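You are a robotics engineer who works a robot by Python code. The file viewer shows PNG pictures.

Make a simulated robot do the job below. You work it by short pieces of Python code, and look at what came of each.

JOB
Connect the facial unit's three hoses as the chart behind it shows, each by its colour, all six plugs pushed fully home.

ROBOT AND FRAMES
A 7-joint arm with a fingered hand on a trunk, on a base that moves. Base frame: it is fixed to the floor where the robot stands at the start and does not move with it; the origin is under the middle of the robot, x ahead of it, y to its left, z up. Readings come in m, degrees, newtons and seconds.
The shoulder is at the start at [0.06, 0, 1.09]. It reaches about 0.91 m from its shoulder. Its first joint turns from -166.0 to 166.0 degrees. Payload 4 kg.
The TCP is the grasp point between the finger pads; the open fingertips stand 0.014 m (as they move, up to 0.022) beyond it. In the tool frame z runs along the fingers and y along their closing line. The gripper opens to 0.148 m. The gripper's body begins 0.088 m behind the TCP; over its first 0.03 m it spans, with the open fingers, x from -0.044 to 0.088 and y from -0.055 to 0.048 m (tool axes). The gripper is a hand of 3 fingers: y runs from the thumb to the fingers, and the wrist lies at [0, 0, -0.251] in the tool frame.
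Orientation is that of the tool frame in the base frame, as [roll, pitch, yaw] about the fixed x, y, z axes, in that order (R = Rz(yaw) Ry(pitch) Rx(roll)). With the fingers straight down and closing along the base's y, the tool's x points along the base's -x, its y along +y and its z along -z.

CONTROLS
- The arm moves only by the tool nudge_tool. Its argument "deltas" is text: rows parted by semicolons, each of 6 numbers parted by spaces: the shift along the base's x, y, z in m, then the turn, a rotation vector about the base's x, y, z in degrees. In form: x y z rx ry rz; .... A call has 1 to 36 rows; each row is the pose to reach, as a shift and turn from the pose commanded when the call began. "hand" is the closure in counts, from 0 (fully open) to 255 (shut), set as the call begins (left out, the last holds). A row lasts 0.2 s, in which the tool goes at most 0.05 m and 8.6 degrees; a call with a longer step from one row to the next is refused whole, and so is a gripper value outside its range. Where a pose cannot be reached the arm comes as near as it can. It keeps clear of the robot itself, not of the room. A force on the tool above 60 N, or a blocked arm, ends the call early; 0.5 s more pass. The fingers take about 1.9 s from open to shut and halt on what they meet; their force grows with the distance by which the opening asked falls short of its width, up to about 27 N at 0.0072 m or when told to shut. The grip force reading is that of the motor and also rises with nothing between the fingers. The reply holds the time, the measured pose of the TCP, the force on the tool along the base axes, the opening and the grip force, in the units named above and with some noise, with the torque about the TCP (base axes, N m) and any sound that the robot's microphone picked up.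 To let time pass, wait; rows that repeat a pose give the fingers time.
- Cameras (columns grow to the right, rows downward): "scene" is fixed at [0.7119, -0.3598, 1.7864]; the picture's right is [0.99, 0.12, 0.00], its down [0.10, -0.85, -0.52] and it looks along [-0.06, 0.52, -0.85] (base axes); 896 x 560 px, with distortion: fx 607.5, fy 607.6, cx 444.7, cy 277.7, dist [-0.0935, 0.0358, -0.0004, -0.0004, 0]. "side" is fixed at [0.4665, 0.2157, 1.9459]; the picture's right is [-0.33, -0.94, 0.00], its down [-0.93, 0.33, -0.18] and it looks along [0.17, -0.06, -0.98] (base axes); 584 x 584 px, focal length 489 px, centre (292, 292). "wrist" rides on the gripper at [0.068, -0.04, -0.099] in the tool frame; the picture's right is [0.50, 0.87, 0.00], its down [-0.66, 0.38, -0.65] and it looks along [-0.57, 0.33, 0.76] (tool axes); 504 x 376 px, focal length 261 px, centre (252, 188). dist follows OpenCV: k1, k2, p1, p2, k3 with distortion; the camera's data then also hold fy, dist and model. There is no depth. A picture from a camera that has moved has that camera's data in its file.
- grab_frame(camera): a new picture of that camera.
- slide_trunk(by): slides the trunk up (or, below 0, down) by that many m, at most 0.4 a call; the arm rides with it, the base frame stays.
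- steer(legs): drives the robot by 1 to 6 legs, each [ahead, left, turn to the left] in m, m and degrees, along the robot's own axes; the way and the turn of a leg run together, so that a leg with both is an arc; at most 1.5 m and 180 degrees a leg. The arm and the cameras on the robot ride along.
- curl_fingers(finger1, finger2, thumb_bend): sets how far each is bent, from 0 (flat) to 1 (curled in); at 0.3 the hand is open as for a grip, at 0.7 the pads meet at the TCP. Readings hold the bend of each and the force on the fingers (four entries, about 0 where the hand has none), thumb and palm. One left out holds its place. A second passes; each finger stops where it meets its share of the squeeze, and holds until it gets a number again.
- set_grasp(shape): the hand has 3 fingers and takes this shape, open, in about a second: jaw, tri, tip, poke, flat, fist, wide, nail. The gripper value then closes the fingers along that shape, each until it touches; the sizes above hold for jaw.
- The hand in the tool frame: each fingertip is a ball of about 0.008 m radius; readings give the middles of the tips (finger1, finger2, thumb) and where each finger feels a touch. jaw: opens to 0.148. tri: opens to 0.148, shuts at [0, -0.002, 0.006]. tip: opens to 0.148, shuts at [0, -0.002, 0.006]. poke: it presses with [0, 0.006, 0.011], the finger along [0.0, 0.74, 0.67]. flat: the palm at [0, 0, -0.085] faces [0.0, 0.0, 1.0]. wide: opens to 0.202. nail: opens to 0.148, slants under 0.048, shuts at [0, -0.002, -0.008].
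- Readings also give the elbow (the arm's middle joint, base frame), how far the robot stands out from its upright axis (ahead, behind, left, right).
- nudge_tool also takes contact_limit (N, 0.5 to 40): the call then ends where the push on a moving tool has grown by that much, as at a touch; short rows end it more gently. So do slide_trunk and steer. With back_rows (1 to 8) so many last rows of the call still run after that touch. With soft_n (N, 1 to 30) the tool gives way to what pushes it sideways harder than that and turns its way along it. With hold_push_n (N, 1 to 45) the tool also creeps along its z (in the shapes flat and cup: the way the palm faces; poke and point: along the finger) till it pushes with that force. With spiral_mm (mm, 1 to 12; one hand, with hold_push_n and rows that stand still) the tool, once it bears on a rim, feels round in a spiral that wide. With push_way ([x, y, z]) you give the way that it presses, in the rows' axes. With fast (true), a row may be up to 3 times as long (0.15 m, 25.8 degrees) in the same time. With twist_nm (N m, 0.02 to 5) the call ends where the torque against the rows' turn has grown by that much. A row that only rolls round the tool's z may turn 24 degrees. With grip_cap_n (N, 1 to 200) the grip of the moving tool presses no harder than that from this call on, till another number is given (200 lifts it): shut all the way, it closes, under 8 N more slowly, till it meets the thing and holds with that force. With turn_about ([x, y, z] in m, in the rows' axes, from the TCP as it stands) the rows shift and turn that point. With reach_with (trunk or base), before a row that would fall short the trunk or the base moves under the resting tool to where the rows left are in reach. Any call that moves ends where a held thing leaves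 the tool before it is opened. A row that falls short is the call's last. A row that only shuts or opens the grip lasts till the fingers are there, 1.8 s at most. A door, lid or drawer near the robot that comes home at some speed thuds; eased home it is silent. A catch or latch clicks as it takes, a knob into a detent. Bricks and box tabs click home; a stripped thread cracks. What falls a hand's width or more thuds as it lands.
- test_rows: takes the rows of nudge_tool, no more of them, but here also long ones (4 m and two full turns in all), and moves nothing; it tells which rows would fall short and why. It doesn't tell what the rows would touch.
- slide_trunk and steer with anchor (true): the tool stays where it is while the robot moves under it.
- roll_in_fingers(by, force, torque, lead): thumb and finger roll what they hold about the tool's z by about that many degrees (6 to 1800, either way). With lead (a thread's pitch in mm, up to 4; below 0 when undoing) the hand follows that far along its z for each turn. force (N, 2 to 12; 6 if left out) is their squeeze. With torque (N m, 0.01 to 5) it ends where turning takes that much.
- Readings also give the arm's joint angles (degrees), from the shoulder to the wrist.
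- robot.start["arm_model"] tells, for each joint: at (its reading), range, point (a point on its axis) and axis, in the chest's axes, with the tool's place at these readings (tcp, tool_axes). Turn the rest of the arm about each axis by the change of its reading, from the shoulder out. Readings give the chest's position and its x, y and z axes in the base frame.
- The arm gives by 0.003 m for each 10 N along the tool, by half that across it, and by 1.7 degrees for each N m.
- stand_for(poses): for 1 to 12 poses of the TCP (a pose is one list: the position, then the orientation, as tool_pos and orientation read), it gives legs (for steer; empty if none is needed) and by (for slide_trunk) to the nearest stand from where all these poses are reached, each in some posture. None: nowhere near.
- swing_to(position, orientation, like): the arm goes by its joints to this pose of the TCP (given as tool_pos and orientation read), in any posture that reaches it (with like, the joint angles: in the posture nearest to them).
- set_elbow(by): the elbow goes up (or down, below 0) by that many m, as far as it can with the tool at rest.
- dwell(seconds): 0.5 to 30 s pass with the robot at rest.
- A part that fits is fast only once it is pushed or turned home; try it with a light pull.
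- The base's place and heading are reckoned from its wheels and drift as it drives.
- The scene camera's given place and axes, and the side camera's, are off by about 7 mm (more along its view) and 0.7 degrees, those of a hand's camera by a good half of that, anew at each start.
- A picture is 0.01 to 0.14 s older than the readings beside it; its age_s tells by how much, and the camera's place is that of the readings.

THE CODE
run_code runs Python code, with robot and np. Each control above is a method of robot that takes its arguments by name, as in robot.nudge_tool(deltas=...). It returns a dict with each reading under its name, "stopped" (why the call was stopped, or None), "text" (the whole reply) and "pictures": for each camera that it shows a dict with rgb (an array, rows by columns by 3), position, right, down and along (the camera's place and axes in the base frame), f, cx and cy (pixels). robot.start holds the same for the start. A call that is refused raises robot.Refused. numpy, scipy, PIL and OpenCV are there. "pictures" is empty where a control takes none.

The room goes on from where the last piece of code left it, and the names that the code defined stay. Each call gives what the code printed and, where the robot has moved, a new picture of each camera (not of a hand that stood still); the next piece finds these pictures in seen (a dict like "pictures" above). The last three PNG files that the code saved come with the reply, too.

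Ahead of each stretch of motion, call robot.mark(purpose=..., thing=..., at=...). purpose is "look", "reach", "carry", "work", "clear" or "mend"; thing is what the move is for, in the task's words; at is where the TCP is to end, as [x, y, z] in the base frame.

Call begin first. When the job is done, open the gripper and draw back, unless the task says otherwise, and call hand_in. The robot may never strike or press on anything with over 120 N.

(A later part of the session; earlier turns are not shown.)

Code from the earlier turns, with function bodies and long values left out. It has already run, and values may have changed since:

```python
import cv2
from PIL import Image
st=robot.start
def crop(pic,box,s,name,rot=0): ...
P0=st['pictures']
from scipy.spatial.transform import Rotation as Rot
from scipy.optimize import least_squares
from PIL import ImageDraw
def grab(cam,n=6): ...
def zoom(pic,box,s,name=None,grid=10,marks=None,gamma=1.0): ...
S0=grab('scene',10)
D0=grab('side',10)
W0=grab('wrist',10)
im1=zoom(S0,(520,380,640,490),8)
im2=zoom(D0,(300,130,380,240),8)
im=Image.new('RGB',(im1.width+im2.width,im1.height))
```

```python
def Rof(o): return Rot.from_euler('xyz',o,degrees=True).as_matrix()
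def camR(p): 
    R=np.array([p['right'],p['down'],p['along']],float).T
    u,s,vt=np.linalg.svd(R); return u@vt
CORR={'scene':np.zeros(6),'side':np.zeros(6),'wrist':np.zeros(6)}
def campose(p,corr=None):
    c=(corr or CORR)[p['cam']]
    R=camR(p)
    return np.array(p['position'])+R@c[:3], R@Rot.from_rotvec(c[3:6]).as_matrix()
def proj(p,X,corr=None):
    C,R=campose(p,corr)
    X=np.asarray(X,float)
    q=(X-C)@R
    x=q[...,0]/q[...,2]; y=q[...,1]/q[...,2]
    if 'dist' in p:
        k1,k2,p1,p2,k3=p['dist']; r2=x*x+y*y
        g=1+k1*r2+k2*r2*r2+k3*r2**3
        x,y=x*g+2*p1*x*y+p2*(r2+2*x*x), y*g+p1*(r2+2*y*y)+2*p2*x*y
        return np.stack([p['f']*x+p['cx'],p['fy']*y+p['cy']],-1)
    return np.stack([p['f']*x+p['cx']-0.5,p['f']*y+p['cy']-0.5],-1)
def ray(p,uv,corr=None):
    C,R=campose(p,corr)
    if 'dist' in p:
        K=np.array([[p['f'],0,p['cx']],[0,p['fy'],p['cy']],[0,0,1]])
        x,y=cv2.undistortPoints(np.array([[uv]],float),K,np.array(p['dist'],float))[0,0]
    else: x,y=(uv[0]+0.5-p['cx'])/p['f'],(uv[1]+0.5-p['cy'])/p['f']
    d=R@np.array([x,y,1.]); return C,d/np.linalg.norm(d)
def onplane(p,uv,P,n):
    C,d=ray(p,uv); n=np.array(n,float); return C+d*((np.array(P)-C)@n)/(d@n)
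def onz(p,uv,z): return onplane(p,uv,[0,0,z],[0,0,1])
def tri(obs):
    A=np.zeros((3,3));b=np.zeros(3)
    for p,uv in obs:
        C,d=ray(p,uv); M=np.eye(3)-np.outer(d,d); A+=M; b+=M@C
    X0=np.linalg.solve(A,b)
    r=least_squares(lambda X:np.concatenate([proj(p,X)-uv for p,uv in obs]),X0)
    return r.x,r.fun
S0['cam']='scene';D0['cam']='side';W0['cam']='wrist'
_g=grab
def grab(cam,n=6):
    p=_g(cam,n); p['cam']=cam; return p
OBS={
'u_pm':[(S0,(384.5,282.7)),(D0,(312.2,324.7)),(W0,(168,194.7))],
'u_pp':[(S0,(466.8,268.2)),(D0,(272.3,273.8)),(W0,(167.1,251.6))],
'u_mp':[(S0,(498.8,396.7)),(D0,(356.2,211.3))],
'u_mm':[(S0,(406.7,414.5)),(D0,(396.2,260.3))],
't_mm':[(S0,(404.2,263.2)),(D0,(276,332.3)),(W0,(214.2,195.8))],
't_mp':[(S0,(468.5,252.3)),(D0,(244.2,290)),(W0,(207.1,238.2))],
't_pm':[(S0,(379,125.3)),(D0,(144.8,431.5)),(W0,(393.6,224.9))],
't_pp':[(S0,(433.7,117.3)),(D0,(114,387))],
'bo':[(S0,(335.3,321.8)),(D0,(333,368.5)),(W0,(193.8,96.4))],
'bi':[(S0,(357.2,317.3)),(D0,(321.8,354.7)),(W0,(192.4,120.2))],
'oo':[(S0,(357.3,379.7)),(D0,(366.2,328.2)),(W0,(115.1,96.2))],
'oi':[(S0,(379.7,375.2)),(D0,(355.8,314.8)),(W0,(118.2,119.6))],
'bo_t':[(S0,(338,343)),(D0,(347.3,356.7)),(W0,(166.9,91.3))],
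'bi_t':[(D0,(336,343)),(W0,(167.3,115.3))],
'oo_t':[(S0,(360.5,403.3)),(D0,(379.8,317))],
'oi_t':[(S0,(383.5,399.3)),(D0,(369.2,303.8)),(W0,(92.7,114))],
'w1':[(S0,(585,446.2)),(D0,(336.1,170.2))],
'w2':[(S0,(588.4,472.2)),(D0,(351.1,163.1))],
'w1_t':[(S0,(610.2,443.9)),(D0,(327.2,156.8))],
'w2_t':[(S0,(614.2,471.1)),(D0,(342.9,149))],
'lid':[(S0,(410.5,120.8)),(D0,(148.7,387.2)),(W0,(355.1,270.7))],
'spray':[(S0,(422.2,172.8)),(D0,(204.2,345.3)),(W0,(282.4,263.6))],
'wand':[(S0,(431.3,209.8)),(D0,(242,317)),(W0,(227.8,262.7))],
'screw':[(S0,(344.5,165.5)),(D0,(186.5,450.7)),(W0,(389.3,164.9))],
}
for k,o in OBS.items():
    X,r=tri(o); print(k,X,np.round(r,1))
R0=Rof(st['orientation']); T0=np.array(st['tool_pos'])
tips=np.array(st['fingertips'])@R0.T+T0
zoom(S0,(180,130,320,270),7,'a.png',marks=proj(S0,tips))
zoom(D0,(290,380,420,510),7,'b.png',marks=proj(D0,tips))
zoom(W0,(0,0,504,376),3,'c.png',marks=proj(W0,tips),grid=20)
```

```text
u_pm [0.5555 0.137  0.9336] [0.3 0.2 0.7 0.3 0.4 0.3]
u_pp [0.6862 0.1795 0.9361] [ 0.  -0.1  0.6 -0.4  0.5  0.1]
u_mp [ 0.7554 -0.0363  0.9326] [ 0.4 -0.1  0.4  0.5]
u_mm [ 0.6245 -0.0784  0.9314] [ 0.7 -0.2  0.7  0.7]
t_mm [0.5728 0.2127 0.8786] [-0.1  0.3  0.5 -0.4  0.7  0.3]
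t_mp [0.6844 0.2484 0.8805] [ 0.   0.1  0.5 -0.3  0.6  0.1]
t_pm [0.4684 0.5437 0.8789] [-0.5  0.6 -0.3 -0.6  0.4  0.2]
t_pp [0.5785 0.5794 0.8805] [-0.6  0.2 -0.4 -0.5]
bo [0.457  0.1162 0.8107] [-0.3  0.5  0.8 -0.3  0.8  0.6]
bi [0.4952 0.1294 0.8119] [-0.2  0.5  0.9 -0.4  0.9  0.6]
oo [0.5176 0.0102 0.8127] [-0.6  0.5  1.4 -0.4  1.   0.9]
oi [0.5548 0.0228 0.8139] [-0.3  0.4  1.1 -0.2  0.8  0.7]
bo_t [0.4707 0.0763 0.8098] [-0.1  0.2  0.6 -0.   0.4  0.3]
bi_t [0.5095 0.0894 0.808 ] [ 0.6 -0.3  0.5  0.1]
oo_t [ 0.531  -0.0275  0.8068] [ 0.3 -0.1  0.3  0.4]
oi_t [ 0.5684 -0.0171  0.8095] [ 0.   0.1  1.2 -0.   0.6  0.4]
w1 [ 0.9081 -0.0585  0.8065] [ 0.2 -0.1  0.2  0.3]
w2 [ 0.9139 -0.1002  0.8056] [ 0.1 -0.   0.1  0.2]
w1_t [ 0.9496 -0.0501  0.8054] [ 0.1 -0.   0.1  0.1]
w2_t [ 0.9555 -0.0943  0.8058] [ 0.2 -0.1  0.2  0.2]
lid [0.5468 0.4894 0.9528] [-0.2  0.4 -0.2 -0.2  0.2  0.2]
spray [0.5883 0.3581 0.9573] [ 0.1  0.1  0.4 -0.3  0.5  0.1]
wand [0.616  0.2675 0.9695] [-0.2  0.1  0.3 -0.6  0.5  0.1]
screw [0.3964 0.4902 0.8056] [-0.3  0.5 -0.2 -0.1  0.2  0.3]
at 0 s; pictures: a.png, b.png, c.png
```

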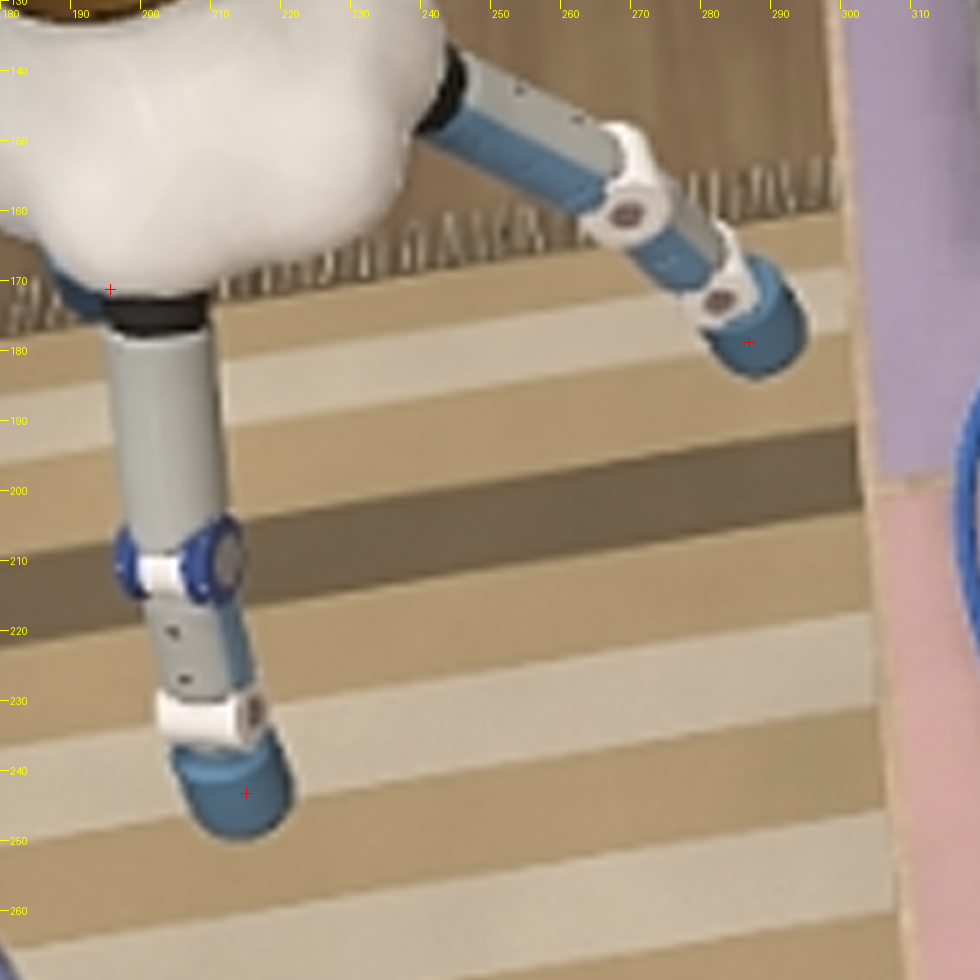

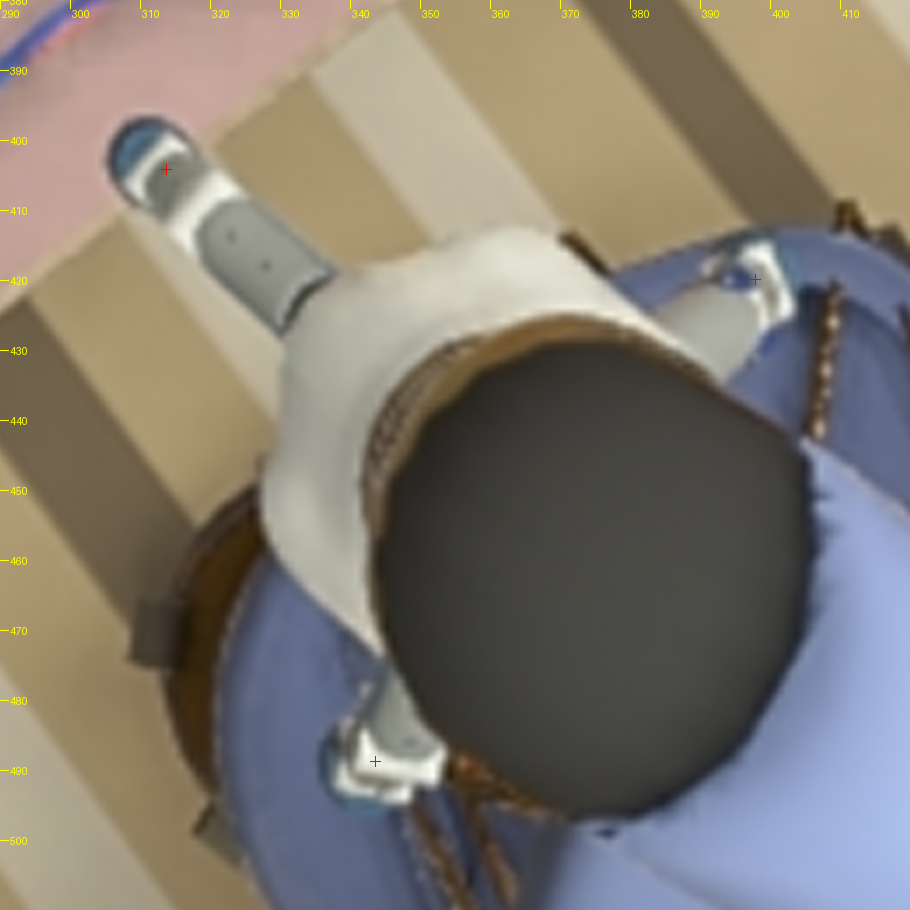

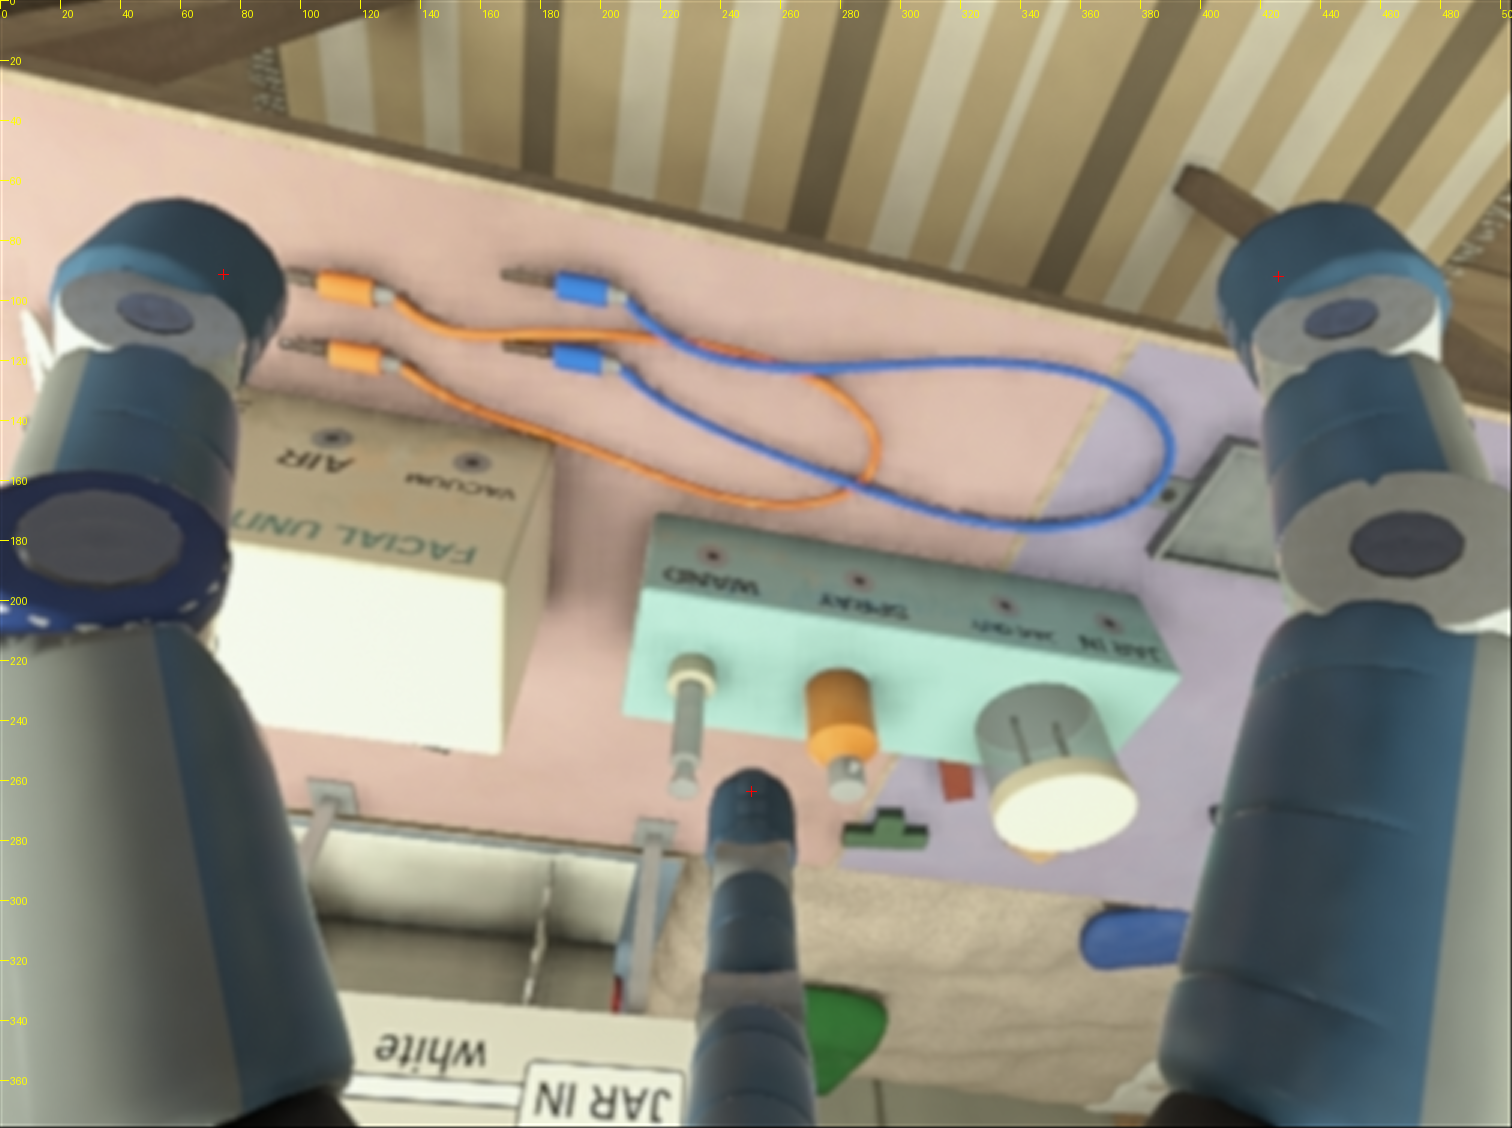

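```python
PT={k:tri(o)[0] for k,o in OBS.items()}
for a,b in [('u_mm','u_pm'),('u_mp','u_pp'),('t_mm','t_pm'),('t_mp','t_pp')]:
    d=PT[b]-PT[a]; print(a,b,np.degrees(np.arctan2(d[1],d[0]))-90,np.linalg.norm(d))
PSI=np.radians(17.6)
A=np.array([np.cos(PSI),np.sin(PSI),0]); B=np.array([-np.sin(PSI),np.cos(PSI),0]); Z=np.array([0,0,1.])
TF=np.array([A,B,Z])
def ab(X): return np.asarray(X)@TF.T
def xy(q): return np.asarray(q,float)@TF
for k,X in PT.items(): print(k,ab(X))
aU=ab(PT['u_pm'])[0]; aT=(ab(PT['t_mm'])[0]+ab(PT['t_pm'])[0])/2
for k,uv,a in [('AIR',(110.7,146),aU),('VAC',(157.6,154),aU),('WAND',(237.6,185.1),aT),('SPRAY',(286.2,193.3),aT),('JOUT',(334.9,201.8),aT),('JIN',(369.6,207.6),aT),('tb1',(218.7,170.7),aT),('tb2',(379.3,198.7),aT),('ub',(184.9,147.8),aU)]:
    print(k,ab(onplane(W0,uv,A*a,A)))
# orthophoto of the table
def ortho(p,a0,a1,b0,b1,z,res,name=None):
    aa=np.arange(a1,a0,-res); bb=np.arange(b1,b0,-res)
    G=np.stack(list(np.meshgrid(aa,bb,indexing='ij'))+[np.full((len(aa),len(bb)),z)],-1)
    uv=proj(p,xy(G)).astype(np.float32)
    src=p['rgbf'] if 'rgbf' in p else p['rgb'].astype(np.float32)
    im=Image.fromarray(np.clip(cv2.remap(src,uv[...,0],uv[...,1],cv2.INTER_CUBIC),0,255).astype(np.uint8)); d=ImageDraw.Draw(im)
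    g=0.01 if res<0.0003 else 0.05
    for a in np.arange(np.ceil(a0/g)*g,a1,g): d.line([(0,(a1-a)/res),(8,(a1-a)/res)],fill=(255,255,0)); d.text((10,(a1-a)/res-5),'%.2f'%a,fill=(255,255,0))
    for b in np.arange(np.ceil(b0/g)*g,b1,g): d.line([((b1-b)/res,0),((b1-b)/res,8)],fill=(255,255,0)); d.text(((b1-b)/res+2,8),'%.2f'%b,fill=(255,255,0))
    if name: im.save(name)
    return im
def vstack(ims,name):
    im=Image.new('RGB',(max(i.width for i in ims),sum(i.height for i in ims))); y=0
    for i in ims: im.paste(i,(0,y)); y+=i.height
    im.save(name)
def hstack(ims,name):
    im=Image.new('RGB',(sum(i.width for i in ims),max(i.height for i in ims))); x=0
    for i in ims: im.paste(i,(x,0)); x+=i.width
    im.save(name)
vstack([ortho(p,0.45,0.56,-0.21,0.02,0.811,0.0002) for p in (S0,D0,W0)],'a.png')
vstack([ortho(p,0.38,1.05,-0.5,0.5,0.806,0.0008) for p in (S0,D0)],'b.png')
```

```text
u_mm u_pm 17.75862132169935 0.22621684047619478
u_mp u_pp 17.78199317342589 0.2266228195332164
t_mm t_pm 17.499653404309214 0.3471040437301549
t_mp t_pp 17.736597237549816 0.3475007974800016
u_pm [ 0.571  -0.0374  0.9336]
u_pp [ 0.7084 -0.0364  0.9361]
u_mp [ 0.7091 -0.263   0.9326]
u_mm [ 0.5716 -0.2636  0.9314]
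t_mm [0.6103 0.0295 0.8786]
t_mp [0.7275 0.0298 0.8805]
t_pm [0.6109 0.3766 0.8789]
t_pp [0.7266 0.3773 0.8805]
bo [ 0.4707 -0.0275  0.8107]
bi [ 0.5111 -0.0264  0.8119]
oo [ 0.4964 -0.1468  0.8127]
oi [ 0.5357 -0.1461  0.8139]
bo_t [ 0.4717 -0.0695  0.8098]
bi_t [ 0.5127 -0.0689  0.808 ]
oo_t [ 0.4978 -0.1867  0.8068]
oi_t [ 0.5366 -0.1882  0.8095]
w1 [ 0.8479 -0.3303  0.8065]
w2 [ 0.8408 -0.3719  0.8056]
w1_t [ 0.89   -0.3349  0.8054]
w2_t [ 0.8823 -0.3788  0.8058]
lid [0.6692 0.3011 0.9528]
spray [0.669  0.1635 0.9573]
wand [0.6681 0.0687 0.9695]
screw [0.5261 0.3474 0.8056]
AIR [ 0.571  -0.1531  0.8406]
VAC [ 0.571  -0.0776  0.8397]
WAND [0.6106 0.0681 0.8387]
SPRAY [0.6106 0.1634 0.8388]
JOUT [0.6106 0.2641 0.8398]
JIN [0.6106 0.3395 0.8398]
tb1 [0.6106 0.0291 0.8051]
tb2 [0.6106 0.3751 0.8053]
ub [ 0.571  -0.0381  0.8065]
at 0 s; pictures: a.png, b.png
```

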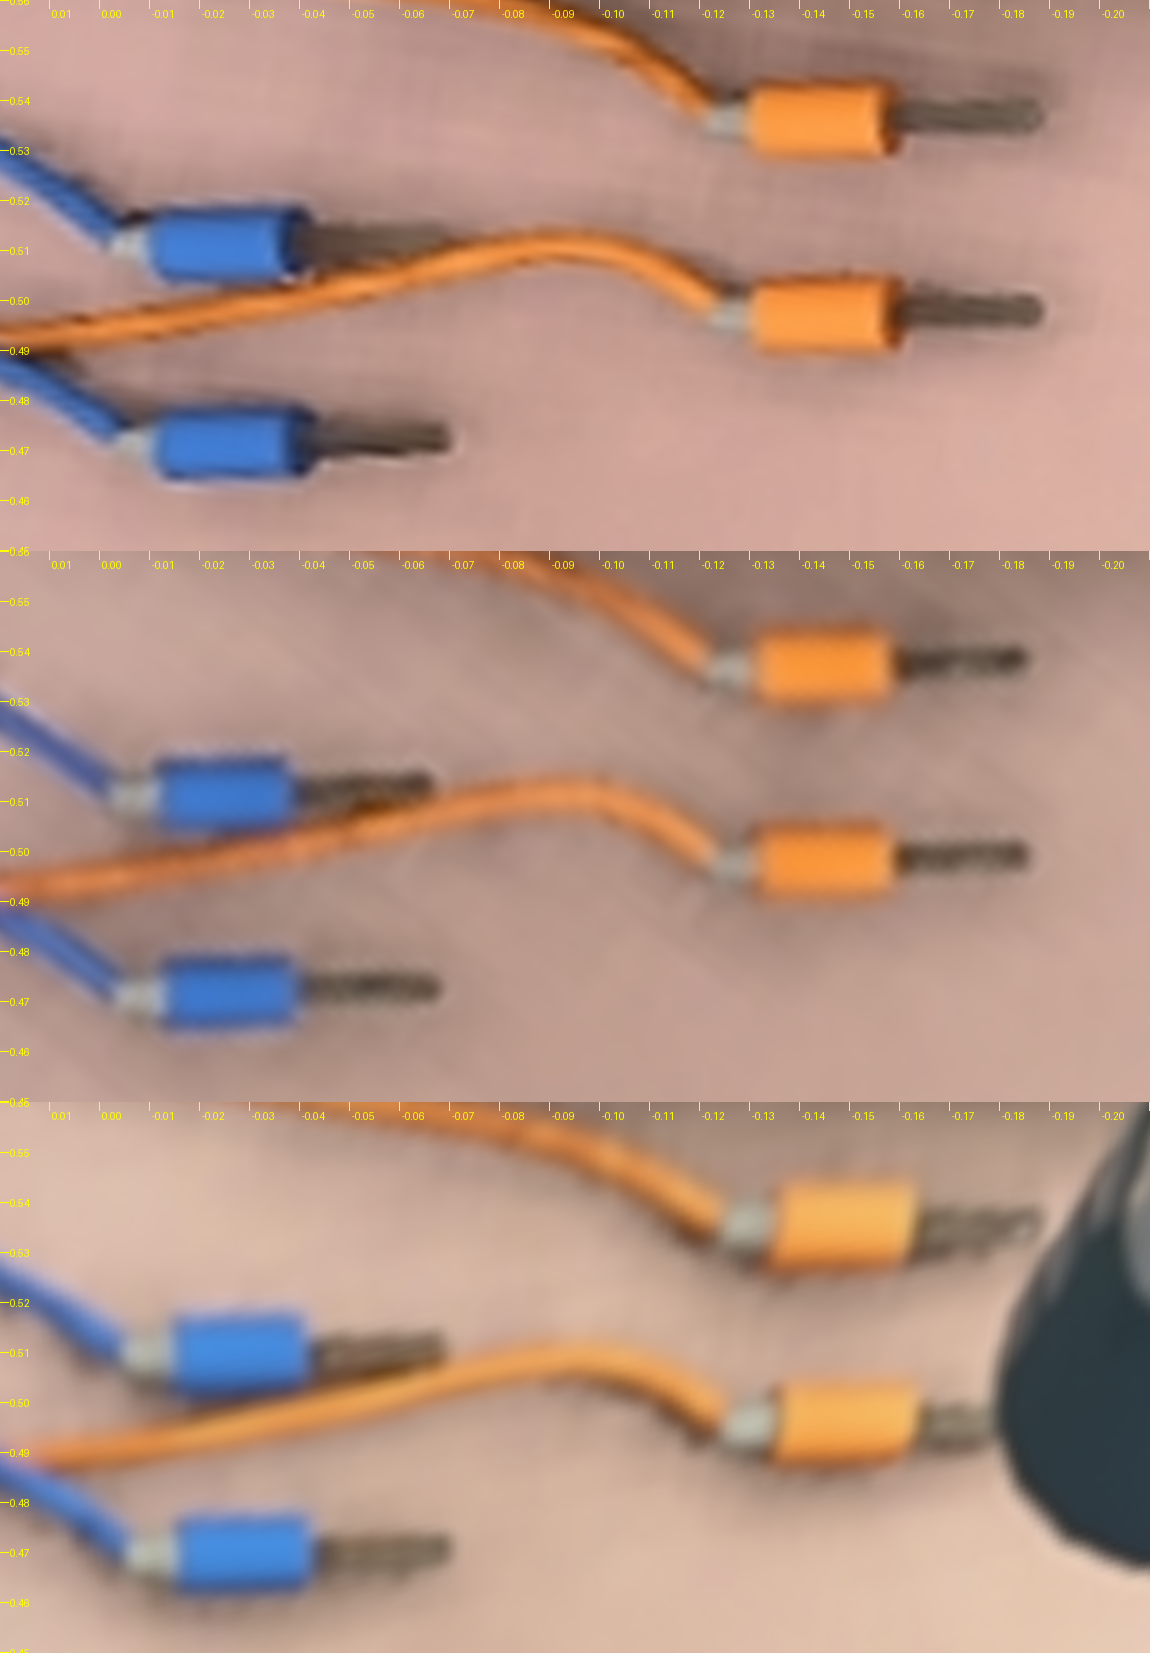

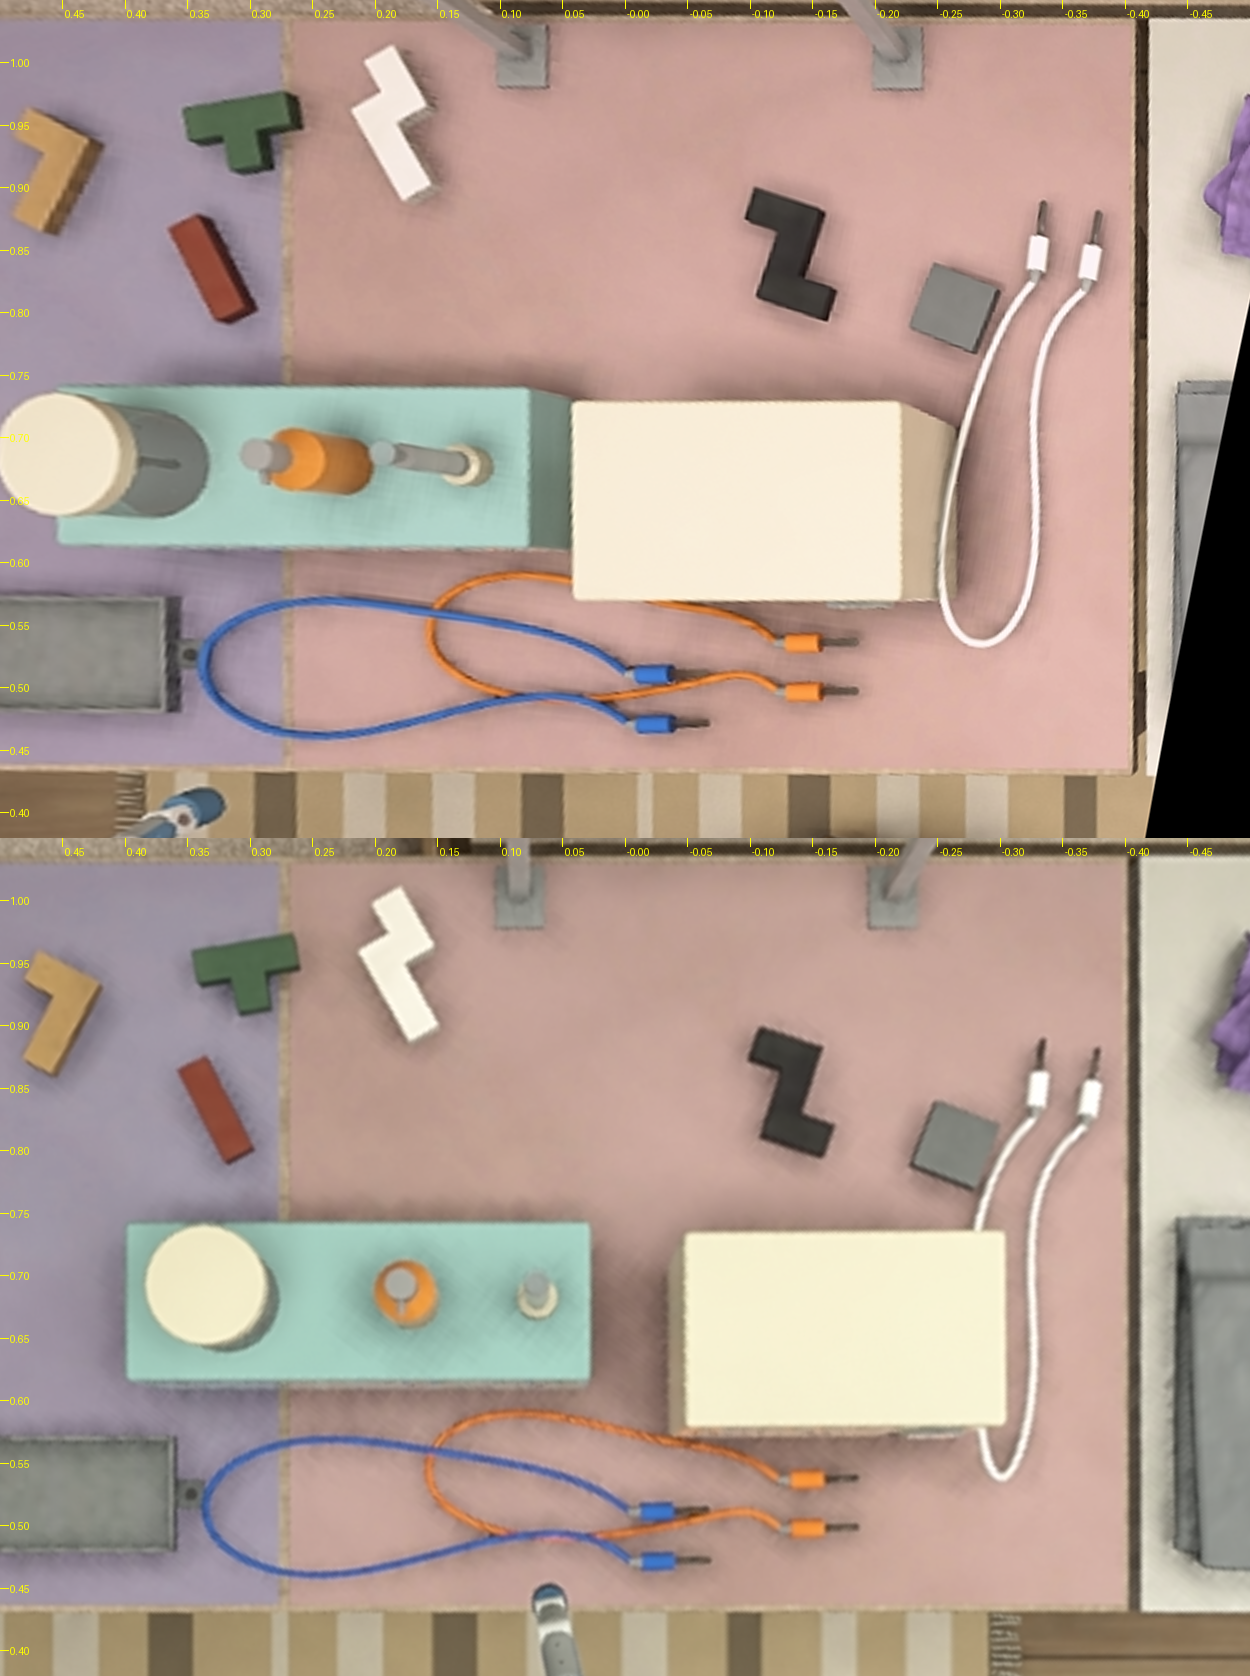

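```python
from scipy.interpolate import CubicSpline, PchipInterpolator
from scipy.spatial.transform import Slerp
def Rgrip(head_deg,theta,roll=0):
    # head_deg: plug heading measured from the table axis A; theta: lean back; roll>0: hand leans to the plug's right (thumb side)
    h=PSI+np.radians(head_deg); d=np.array([np.cos(h),np.sin(h),0]); t=np.radians(theta)
    z=-np.cos(t)*Z+np.sin(t)*d; x=-(np.cos(t)*d+np.sin(t)*Z); y=np.cross(z,x)
    return Rot.from_rotvec(d*np.radians(roll)).as_matrix()@np.array([x,y,z]).T
CMD={'p':np.array(st['tool_pos']),'R':Rof(st['orientation'])}
LAST={'r':st}
def rows_for(way,vmax=0.035,wmax=6.5,p0=None,R0=None,ease=True):
    p0=CMD['p'] if p0 is None else p0; R0=CMD['R'] if R0 is None else R0
    Ps=np.array([p0]+[w[0] for w in way]); Rs=Rot.from_matrix([R0]+[w[1] for w in way])
    rv=(Rs*Rs[0].inv()).as_rotvec()
    seg=[max(np.linalg.norm(Ps[i+1]-Ps[i])/vmax,np.degrees((Rs[i+1]*Rs[i].inv()).magnitude())/wmax,1e-3) for i in range(len(way))]
    s=np.r_[0,np.cumsum(seg)]
    fp=PchipInterpolator(s,ab(Ps)); fr=PchipInterpolator(s,rv)
    n=max(1,int(np.ceil(s[-1]+(2 if ease and s[-1]>1.5 else 0))))
    while True:
        if ease and n>=4:
            w=np.ones(n); w[0]=w[-1]=0.35; w[1]=w[-2]=0.75
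        else: w=np.ones(n)
        u=np.cumsum(w)/w.sum()*s[-1]
        P=xy(fp(u)); V=fr(u)
        dp=np.linalg.norm(np.diff(np.vstack([p0,P]),axis=0),axis=1).max()
        RR=Rot.from_rotvec(np.vstack([[0,0,0],V])); dr=np.degrees((RR[1:]*RR[:-1].inv()).magnitude()).max()
        if dp<0.049 and dr<8.4: break
        n+=1
    return np.hstack([P-p0,np.degrees(V)])
def txt(rows): return '; '.join(' '.join('%.5f'%v for v in r) for r in rows)
def show(r,keys=('stopped','t','tool_pos','orientation','contact_force','torque','finger_gap','gripper_force','bend','finger forces','fingertips','joint angles')):
    print(r['text']); print('TCP ab',ab(r['tool_pos']))
def go(way,vmax=0.035,wmax=6.5,ease=True,hold=0,quiet=False,**kw):
    rows=rows_for(way,vmax,wmax,ease=ease)
    if hold: rows=np.vstack([rows]+[rows[-1]]*hold)
    r=robot.nudge_tool(deltas=txt(rows),**kw); LAST['r']=r
    if r['stopped'] or 'hold_push_n' in kw or 'soft_n' in kw:
        CMD['p']=np.array(r['tool_pos']); CMD['R']=Rof(r['orientation'])
    else:
        CMD['p']=np.array(way[-1][0],float); CMD['R']=way[-1][1]
    if not quiet: show(r)
    return r
def test(way):
    rows=[np.r_[p-CMD['p'],np.degrees(Rot.from_matrix(R@CMD['R'].T).as_rotvec())] for p,R in way]
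    return robot.test_rows(deltas=txt(rows))['text']
PORT={'AIR':[0.571,-0.1531,0.8398],'VAC':[0.571,-0.0776,0.8398],'WAND':[0.6106,0.0681,0.8393],'SPRAY':[0.6106,0.1634,0.8393],'JOUT':[0.6106,0.2641,0.8395],'JIN':[0.6106,0.3395,0.8395]}
TH=32
Rg=Rgrip(-88.5,TH); Ri=Rgrip(0,TH)
print(test([(xy([0.481,-0.021,0.89]),Rg),(xy([0.481,-0.021,0.823]),Rg),(xy([0.5,0.1,0.9]),Rgrip(-45,TH)),(xy([0.55,0.274,0.85]),Ri),(xy([0.59,0.274,0.85]),Ri),(xy([0.59,0.35,0.85]),Ri),(xy([0.55,-0.143,0.85]),Ri),(xy([0.5,-0.143,0.823]),Rg)]))
print(test([(xy([0.835,-0.32,0.95]),Rgrip(-6,TH)),(xy([0.835,-0.32,0.82]),Rgrip(-6,TH))]))
```

```text
every row is in reach
fingertips at the last pose, as now bent (base frame): [[0.54, 0.081, 0.778], [0.579, -0.033, 0.854], [0.443, -0.016, 0.816]]
would fall short: row 1, 2 (row 1: the arm is stretched; short by 0.067 m and 4.0 degrees; no clear posture reaches the last pose from here; it does with the base 0.1 m ahead and 0.0 to the left; with reach_with the robot looks for a place from which the rows are in reach)
fingertips at the last pose, as now bent (base frame): [[0.828, -0.025, 0.775], [0.946, -0.001, 0.851], [0.912, -0.133, 0.813]]
at 0 s; pictures: scene, wrist, side
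```

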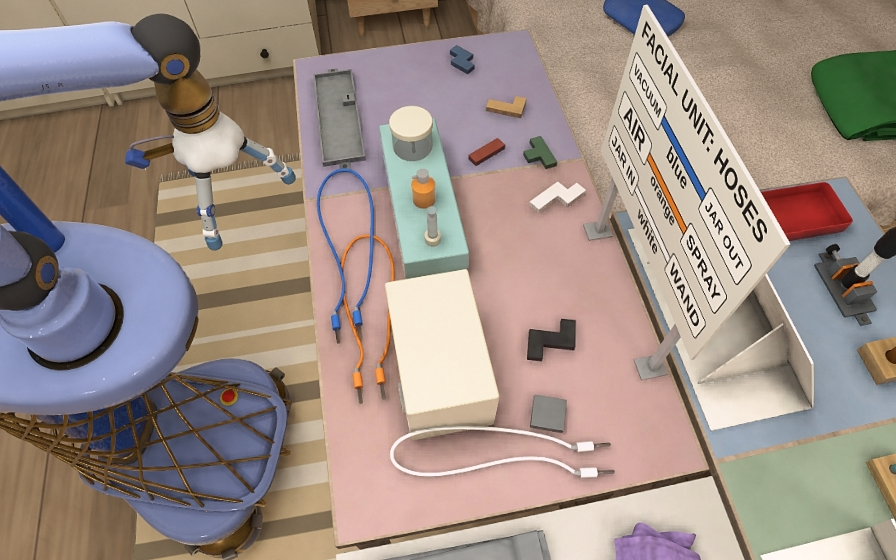

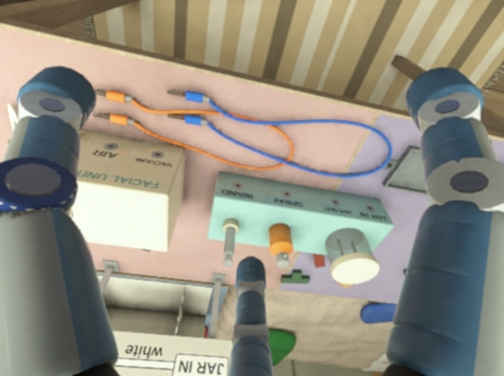

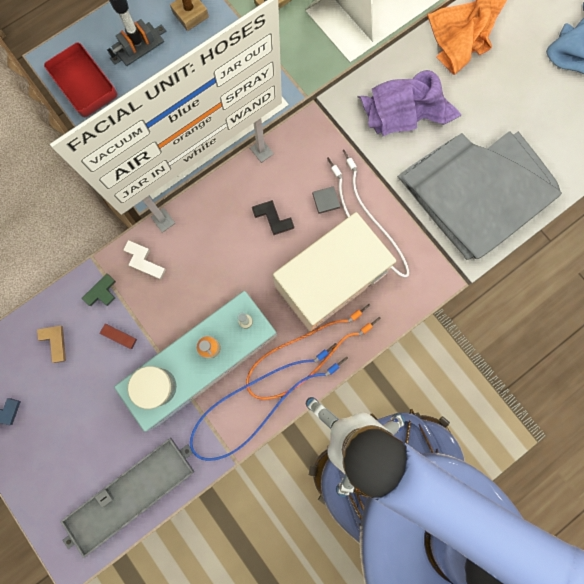

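```python
robot.mark(purpose='reach',thing='blue hose plug',at=list(xy([0.481,-0.021,0.823])))
r=go([(xy([0.45,0.005,0.965]),Rgrip(-52,16))],hand=90)
def snap(r=None,n=5,cams=('scene','side','wrist')):
    out={c:grab(c,n) for c in cams}
    for c in out: out[c]['rd']=LAST['r']
    return out
V1=snap()
zoom(V1['wrist'],(0,0,504,376),3,'a.png',grid=20)
print(V1['wrist']['position'],r['pictures'].keys())
```

```text
t: 2.8
tool_pos: [0.4268, 0.1405, 0.9623]
orientation: [-179.7, 16.1, 145.6]
contact_force: [-0.1, -1.1, -0.4]
torque: [-0.04, 0.0, -0.01]
finger_gap: 0.0964
gripper_force: 0.0
shape: jaw
bend: [0.44, 0.45, 0.44]
finger forces: [0.1, 0.1, 0.0, 0.0, 0.0, 0.0]
fingertips: [[0.048, 0.0278, 0.0049], [-0.048, 0.0282, 0.0063], [0.0001, -0.0554, 0.0059]]
joint angles: [-80.0, 21.6, -57.5, 124.0, 6.9, 36.1, -35.1]
elbow: [0.116, 0.1344, 1.3956]
joints allow a turn about the tool's z of: [260.0, -160.0]
trunk travel left (down, up): [-0.525, 0.065]
robot x, y, heading: [0.0026, 0.0004, 0.0]
stands out: [0.498, 0.285, 0.329, 0.261]
chest position: [-0.0003, -0.0009, 1.0961]
chest axes: [[1.0, 0.0, -0.0001], [0.0, 1.0, -0.0002], [0.0001, 0.0002, 1.0]]
TCP ab [0.4493 0.0049 0.9623]
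[0.3261 0.1602 1.0406] dict_keys([])
at 3 s; pictures: scene, wrist, side, a.png
```

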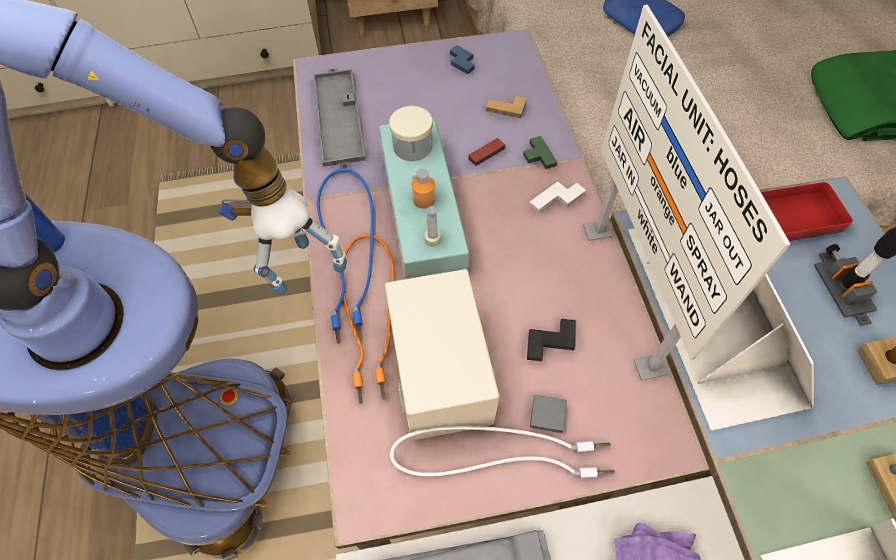

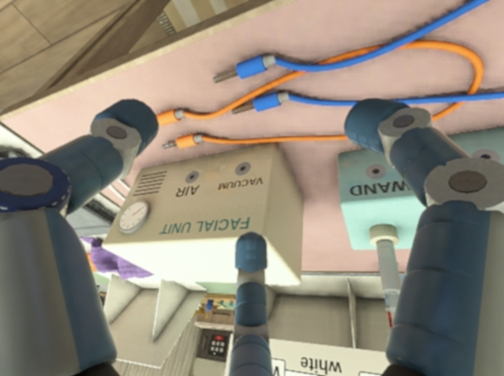

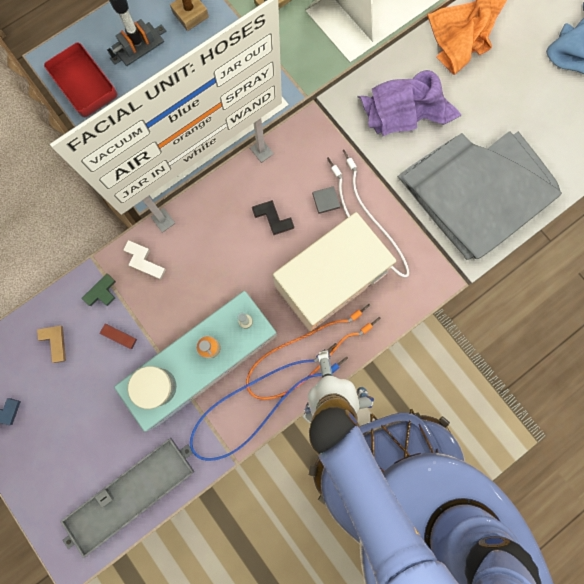

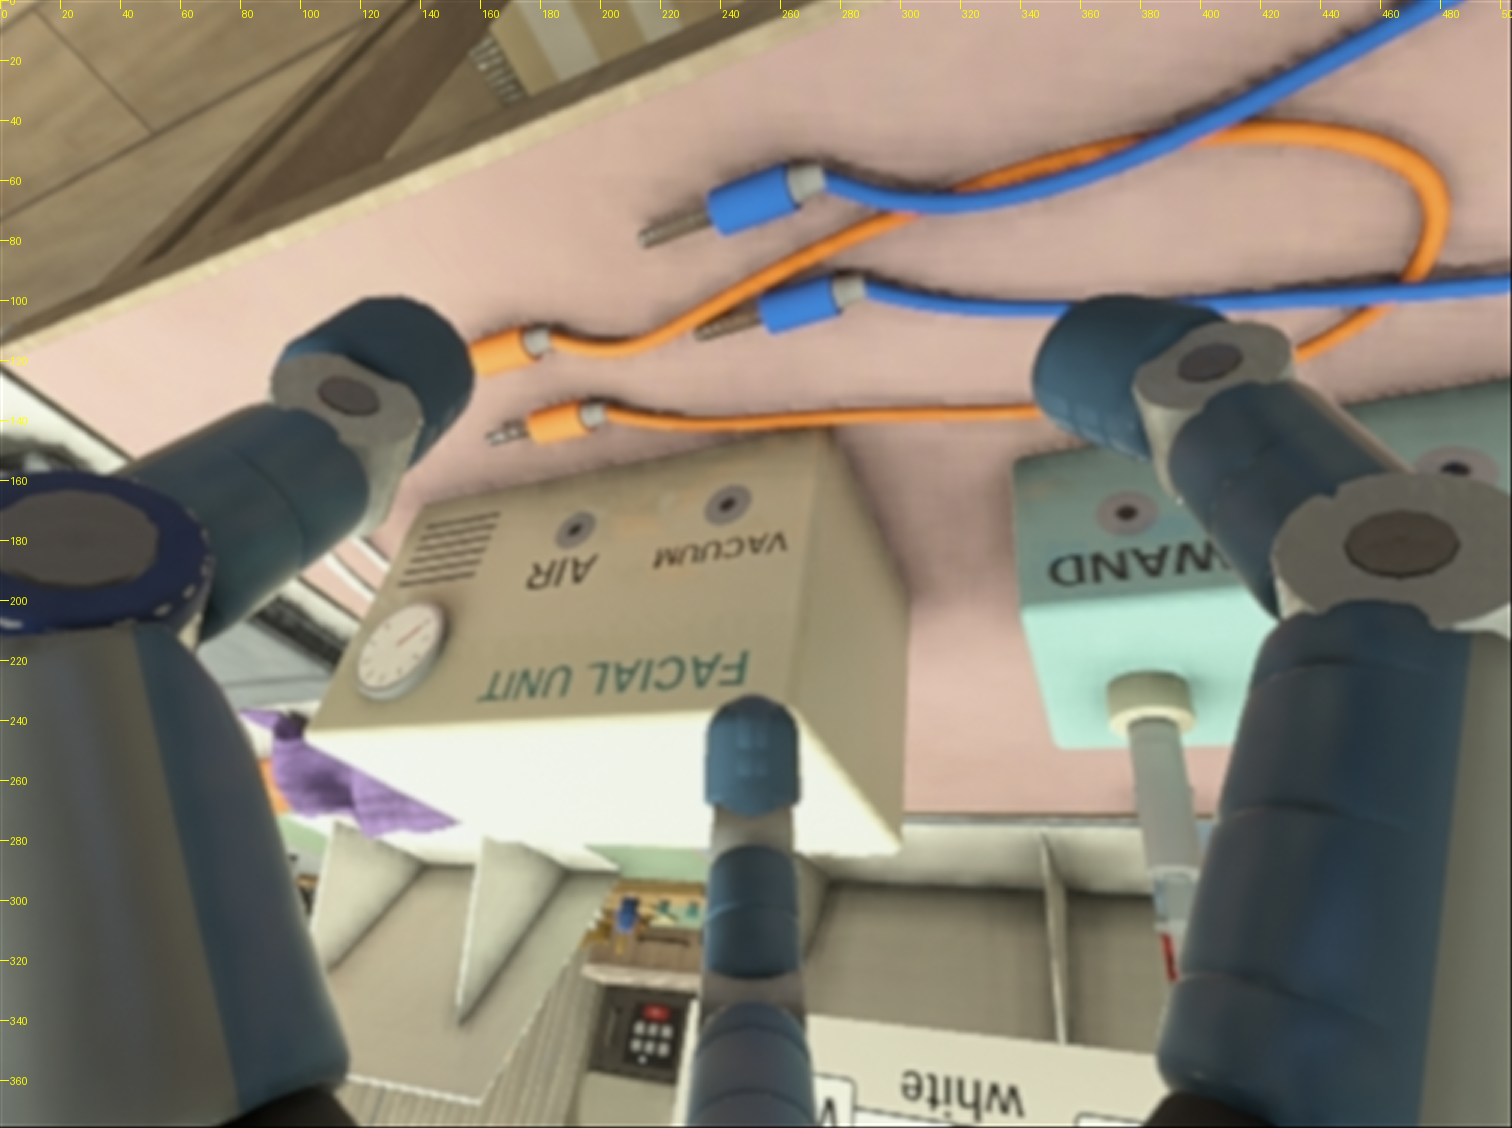

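```python
ps=[robot.grab_frame(camera='wrist')['pictures']['wrist'] for i in range(4)]
for p in ps: print(p['position'],p['along'],p['right'])
Rg=Rgrip(-88.5,TH)
r=go([(xy([0.481,-0.021,0.875]),Rg)],hand=170)
V2=snap()
zoom(V2['wrist'],(0,0,504,376),3,'a.png',grid=20)
hstack([zoom(V2['scene'],(240,150,400,340),5),zoom(V2['side'],(230,330,390,490),5)],'b.png')
```

```text
[0.3261 0.1602 1.0406] [ 0.8041 -0.1592 -0.5728] [ 0.0933  0.9854 -0.1428]
[0.3261 0.1602 1.0406] [ 0.8041 -0.1592 -0.5728] [ 0.0933  0.9854 -0.1428]
[0.3261 0.1602 1.0406] [ 0.8041 -0.1592 -0.5728] [ 0.0933  0.9854 -0.1428]
[0.3261 0.1602 1.0406] [ 0.8041 -0.1592 -0.5728] [ 0.0933  0.9854 -0.1428]
t: 5.0
tool_pos: [0.4633, 0.1233, 0.874]
orientation: [-179.7, 32.0, 109.2]
contact_force: [0.7, -0.3, 0.0]
torque: [-0.03, 0.02, -0.01]
finger_gap: 0.0495
gripper_force: 0.0
shape: jaw
bend: [0.57, 0.57, 0.56]
finger forces: [0.1, 0.0, 0.0, 0.0, 0.0, 0.0]
fingertips: [[0.0274, 0.0163, 0.0054], [-0.0279, 0.0156, 0.0059], [0.0, -0.0328, 0.0063]]
joint angles: [-77.2, 55.8, -57.5, 109.6, 19.6, 43.0, -2.5]
elbow: [0.1561, 0.2733, 1.2604]
joints allow a turn about the tool's z of: [210.0, -220.0]
trunk travel left (down, up): [-0.525, 0.065]
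robot x, y, heading: [0.0026, 0.0004, 0.0]
stands out: [0.515, 0.285, 0.349, 0.261]
chest position: [-0.0003, -0.0009, 1.0958]
chest axes: [[1.0, 0.0, -0.0001], [0.0, 1.0, -0.0002], [0.0001, 0.0002, 1.0]]
TCP ab [ 0.4789 -0.0226  0.874 ]
at 5 s; pictures: scene, wrist, side, a.png, b.png
```

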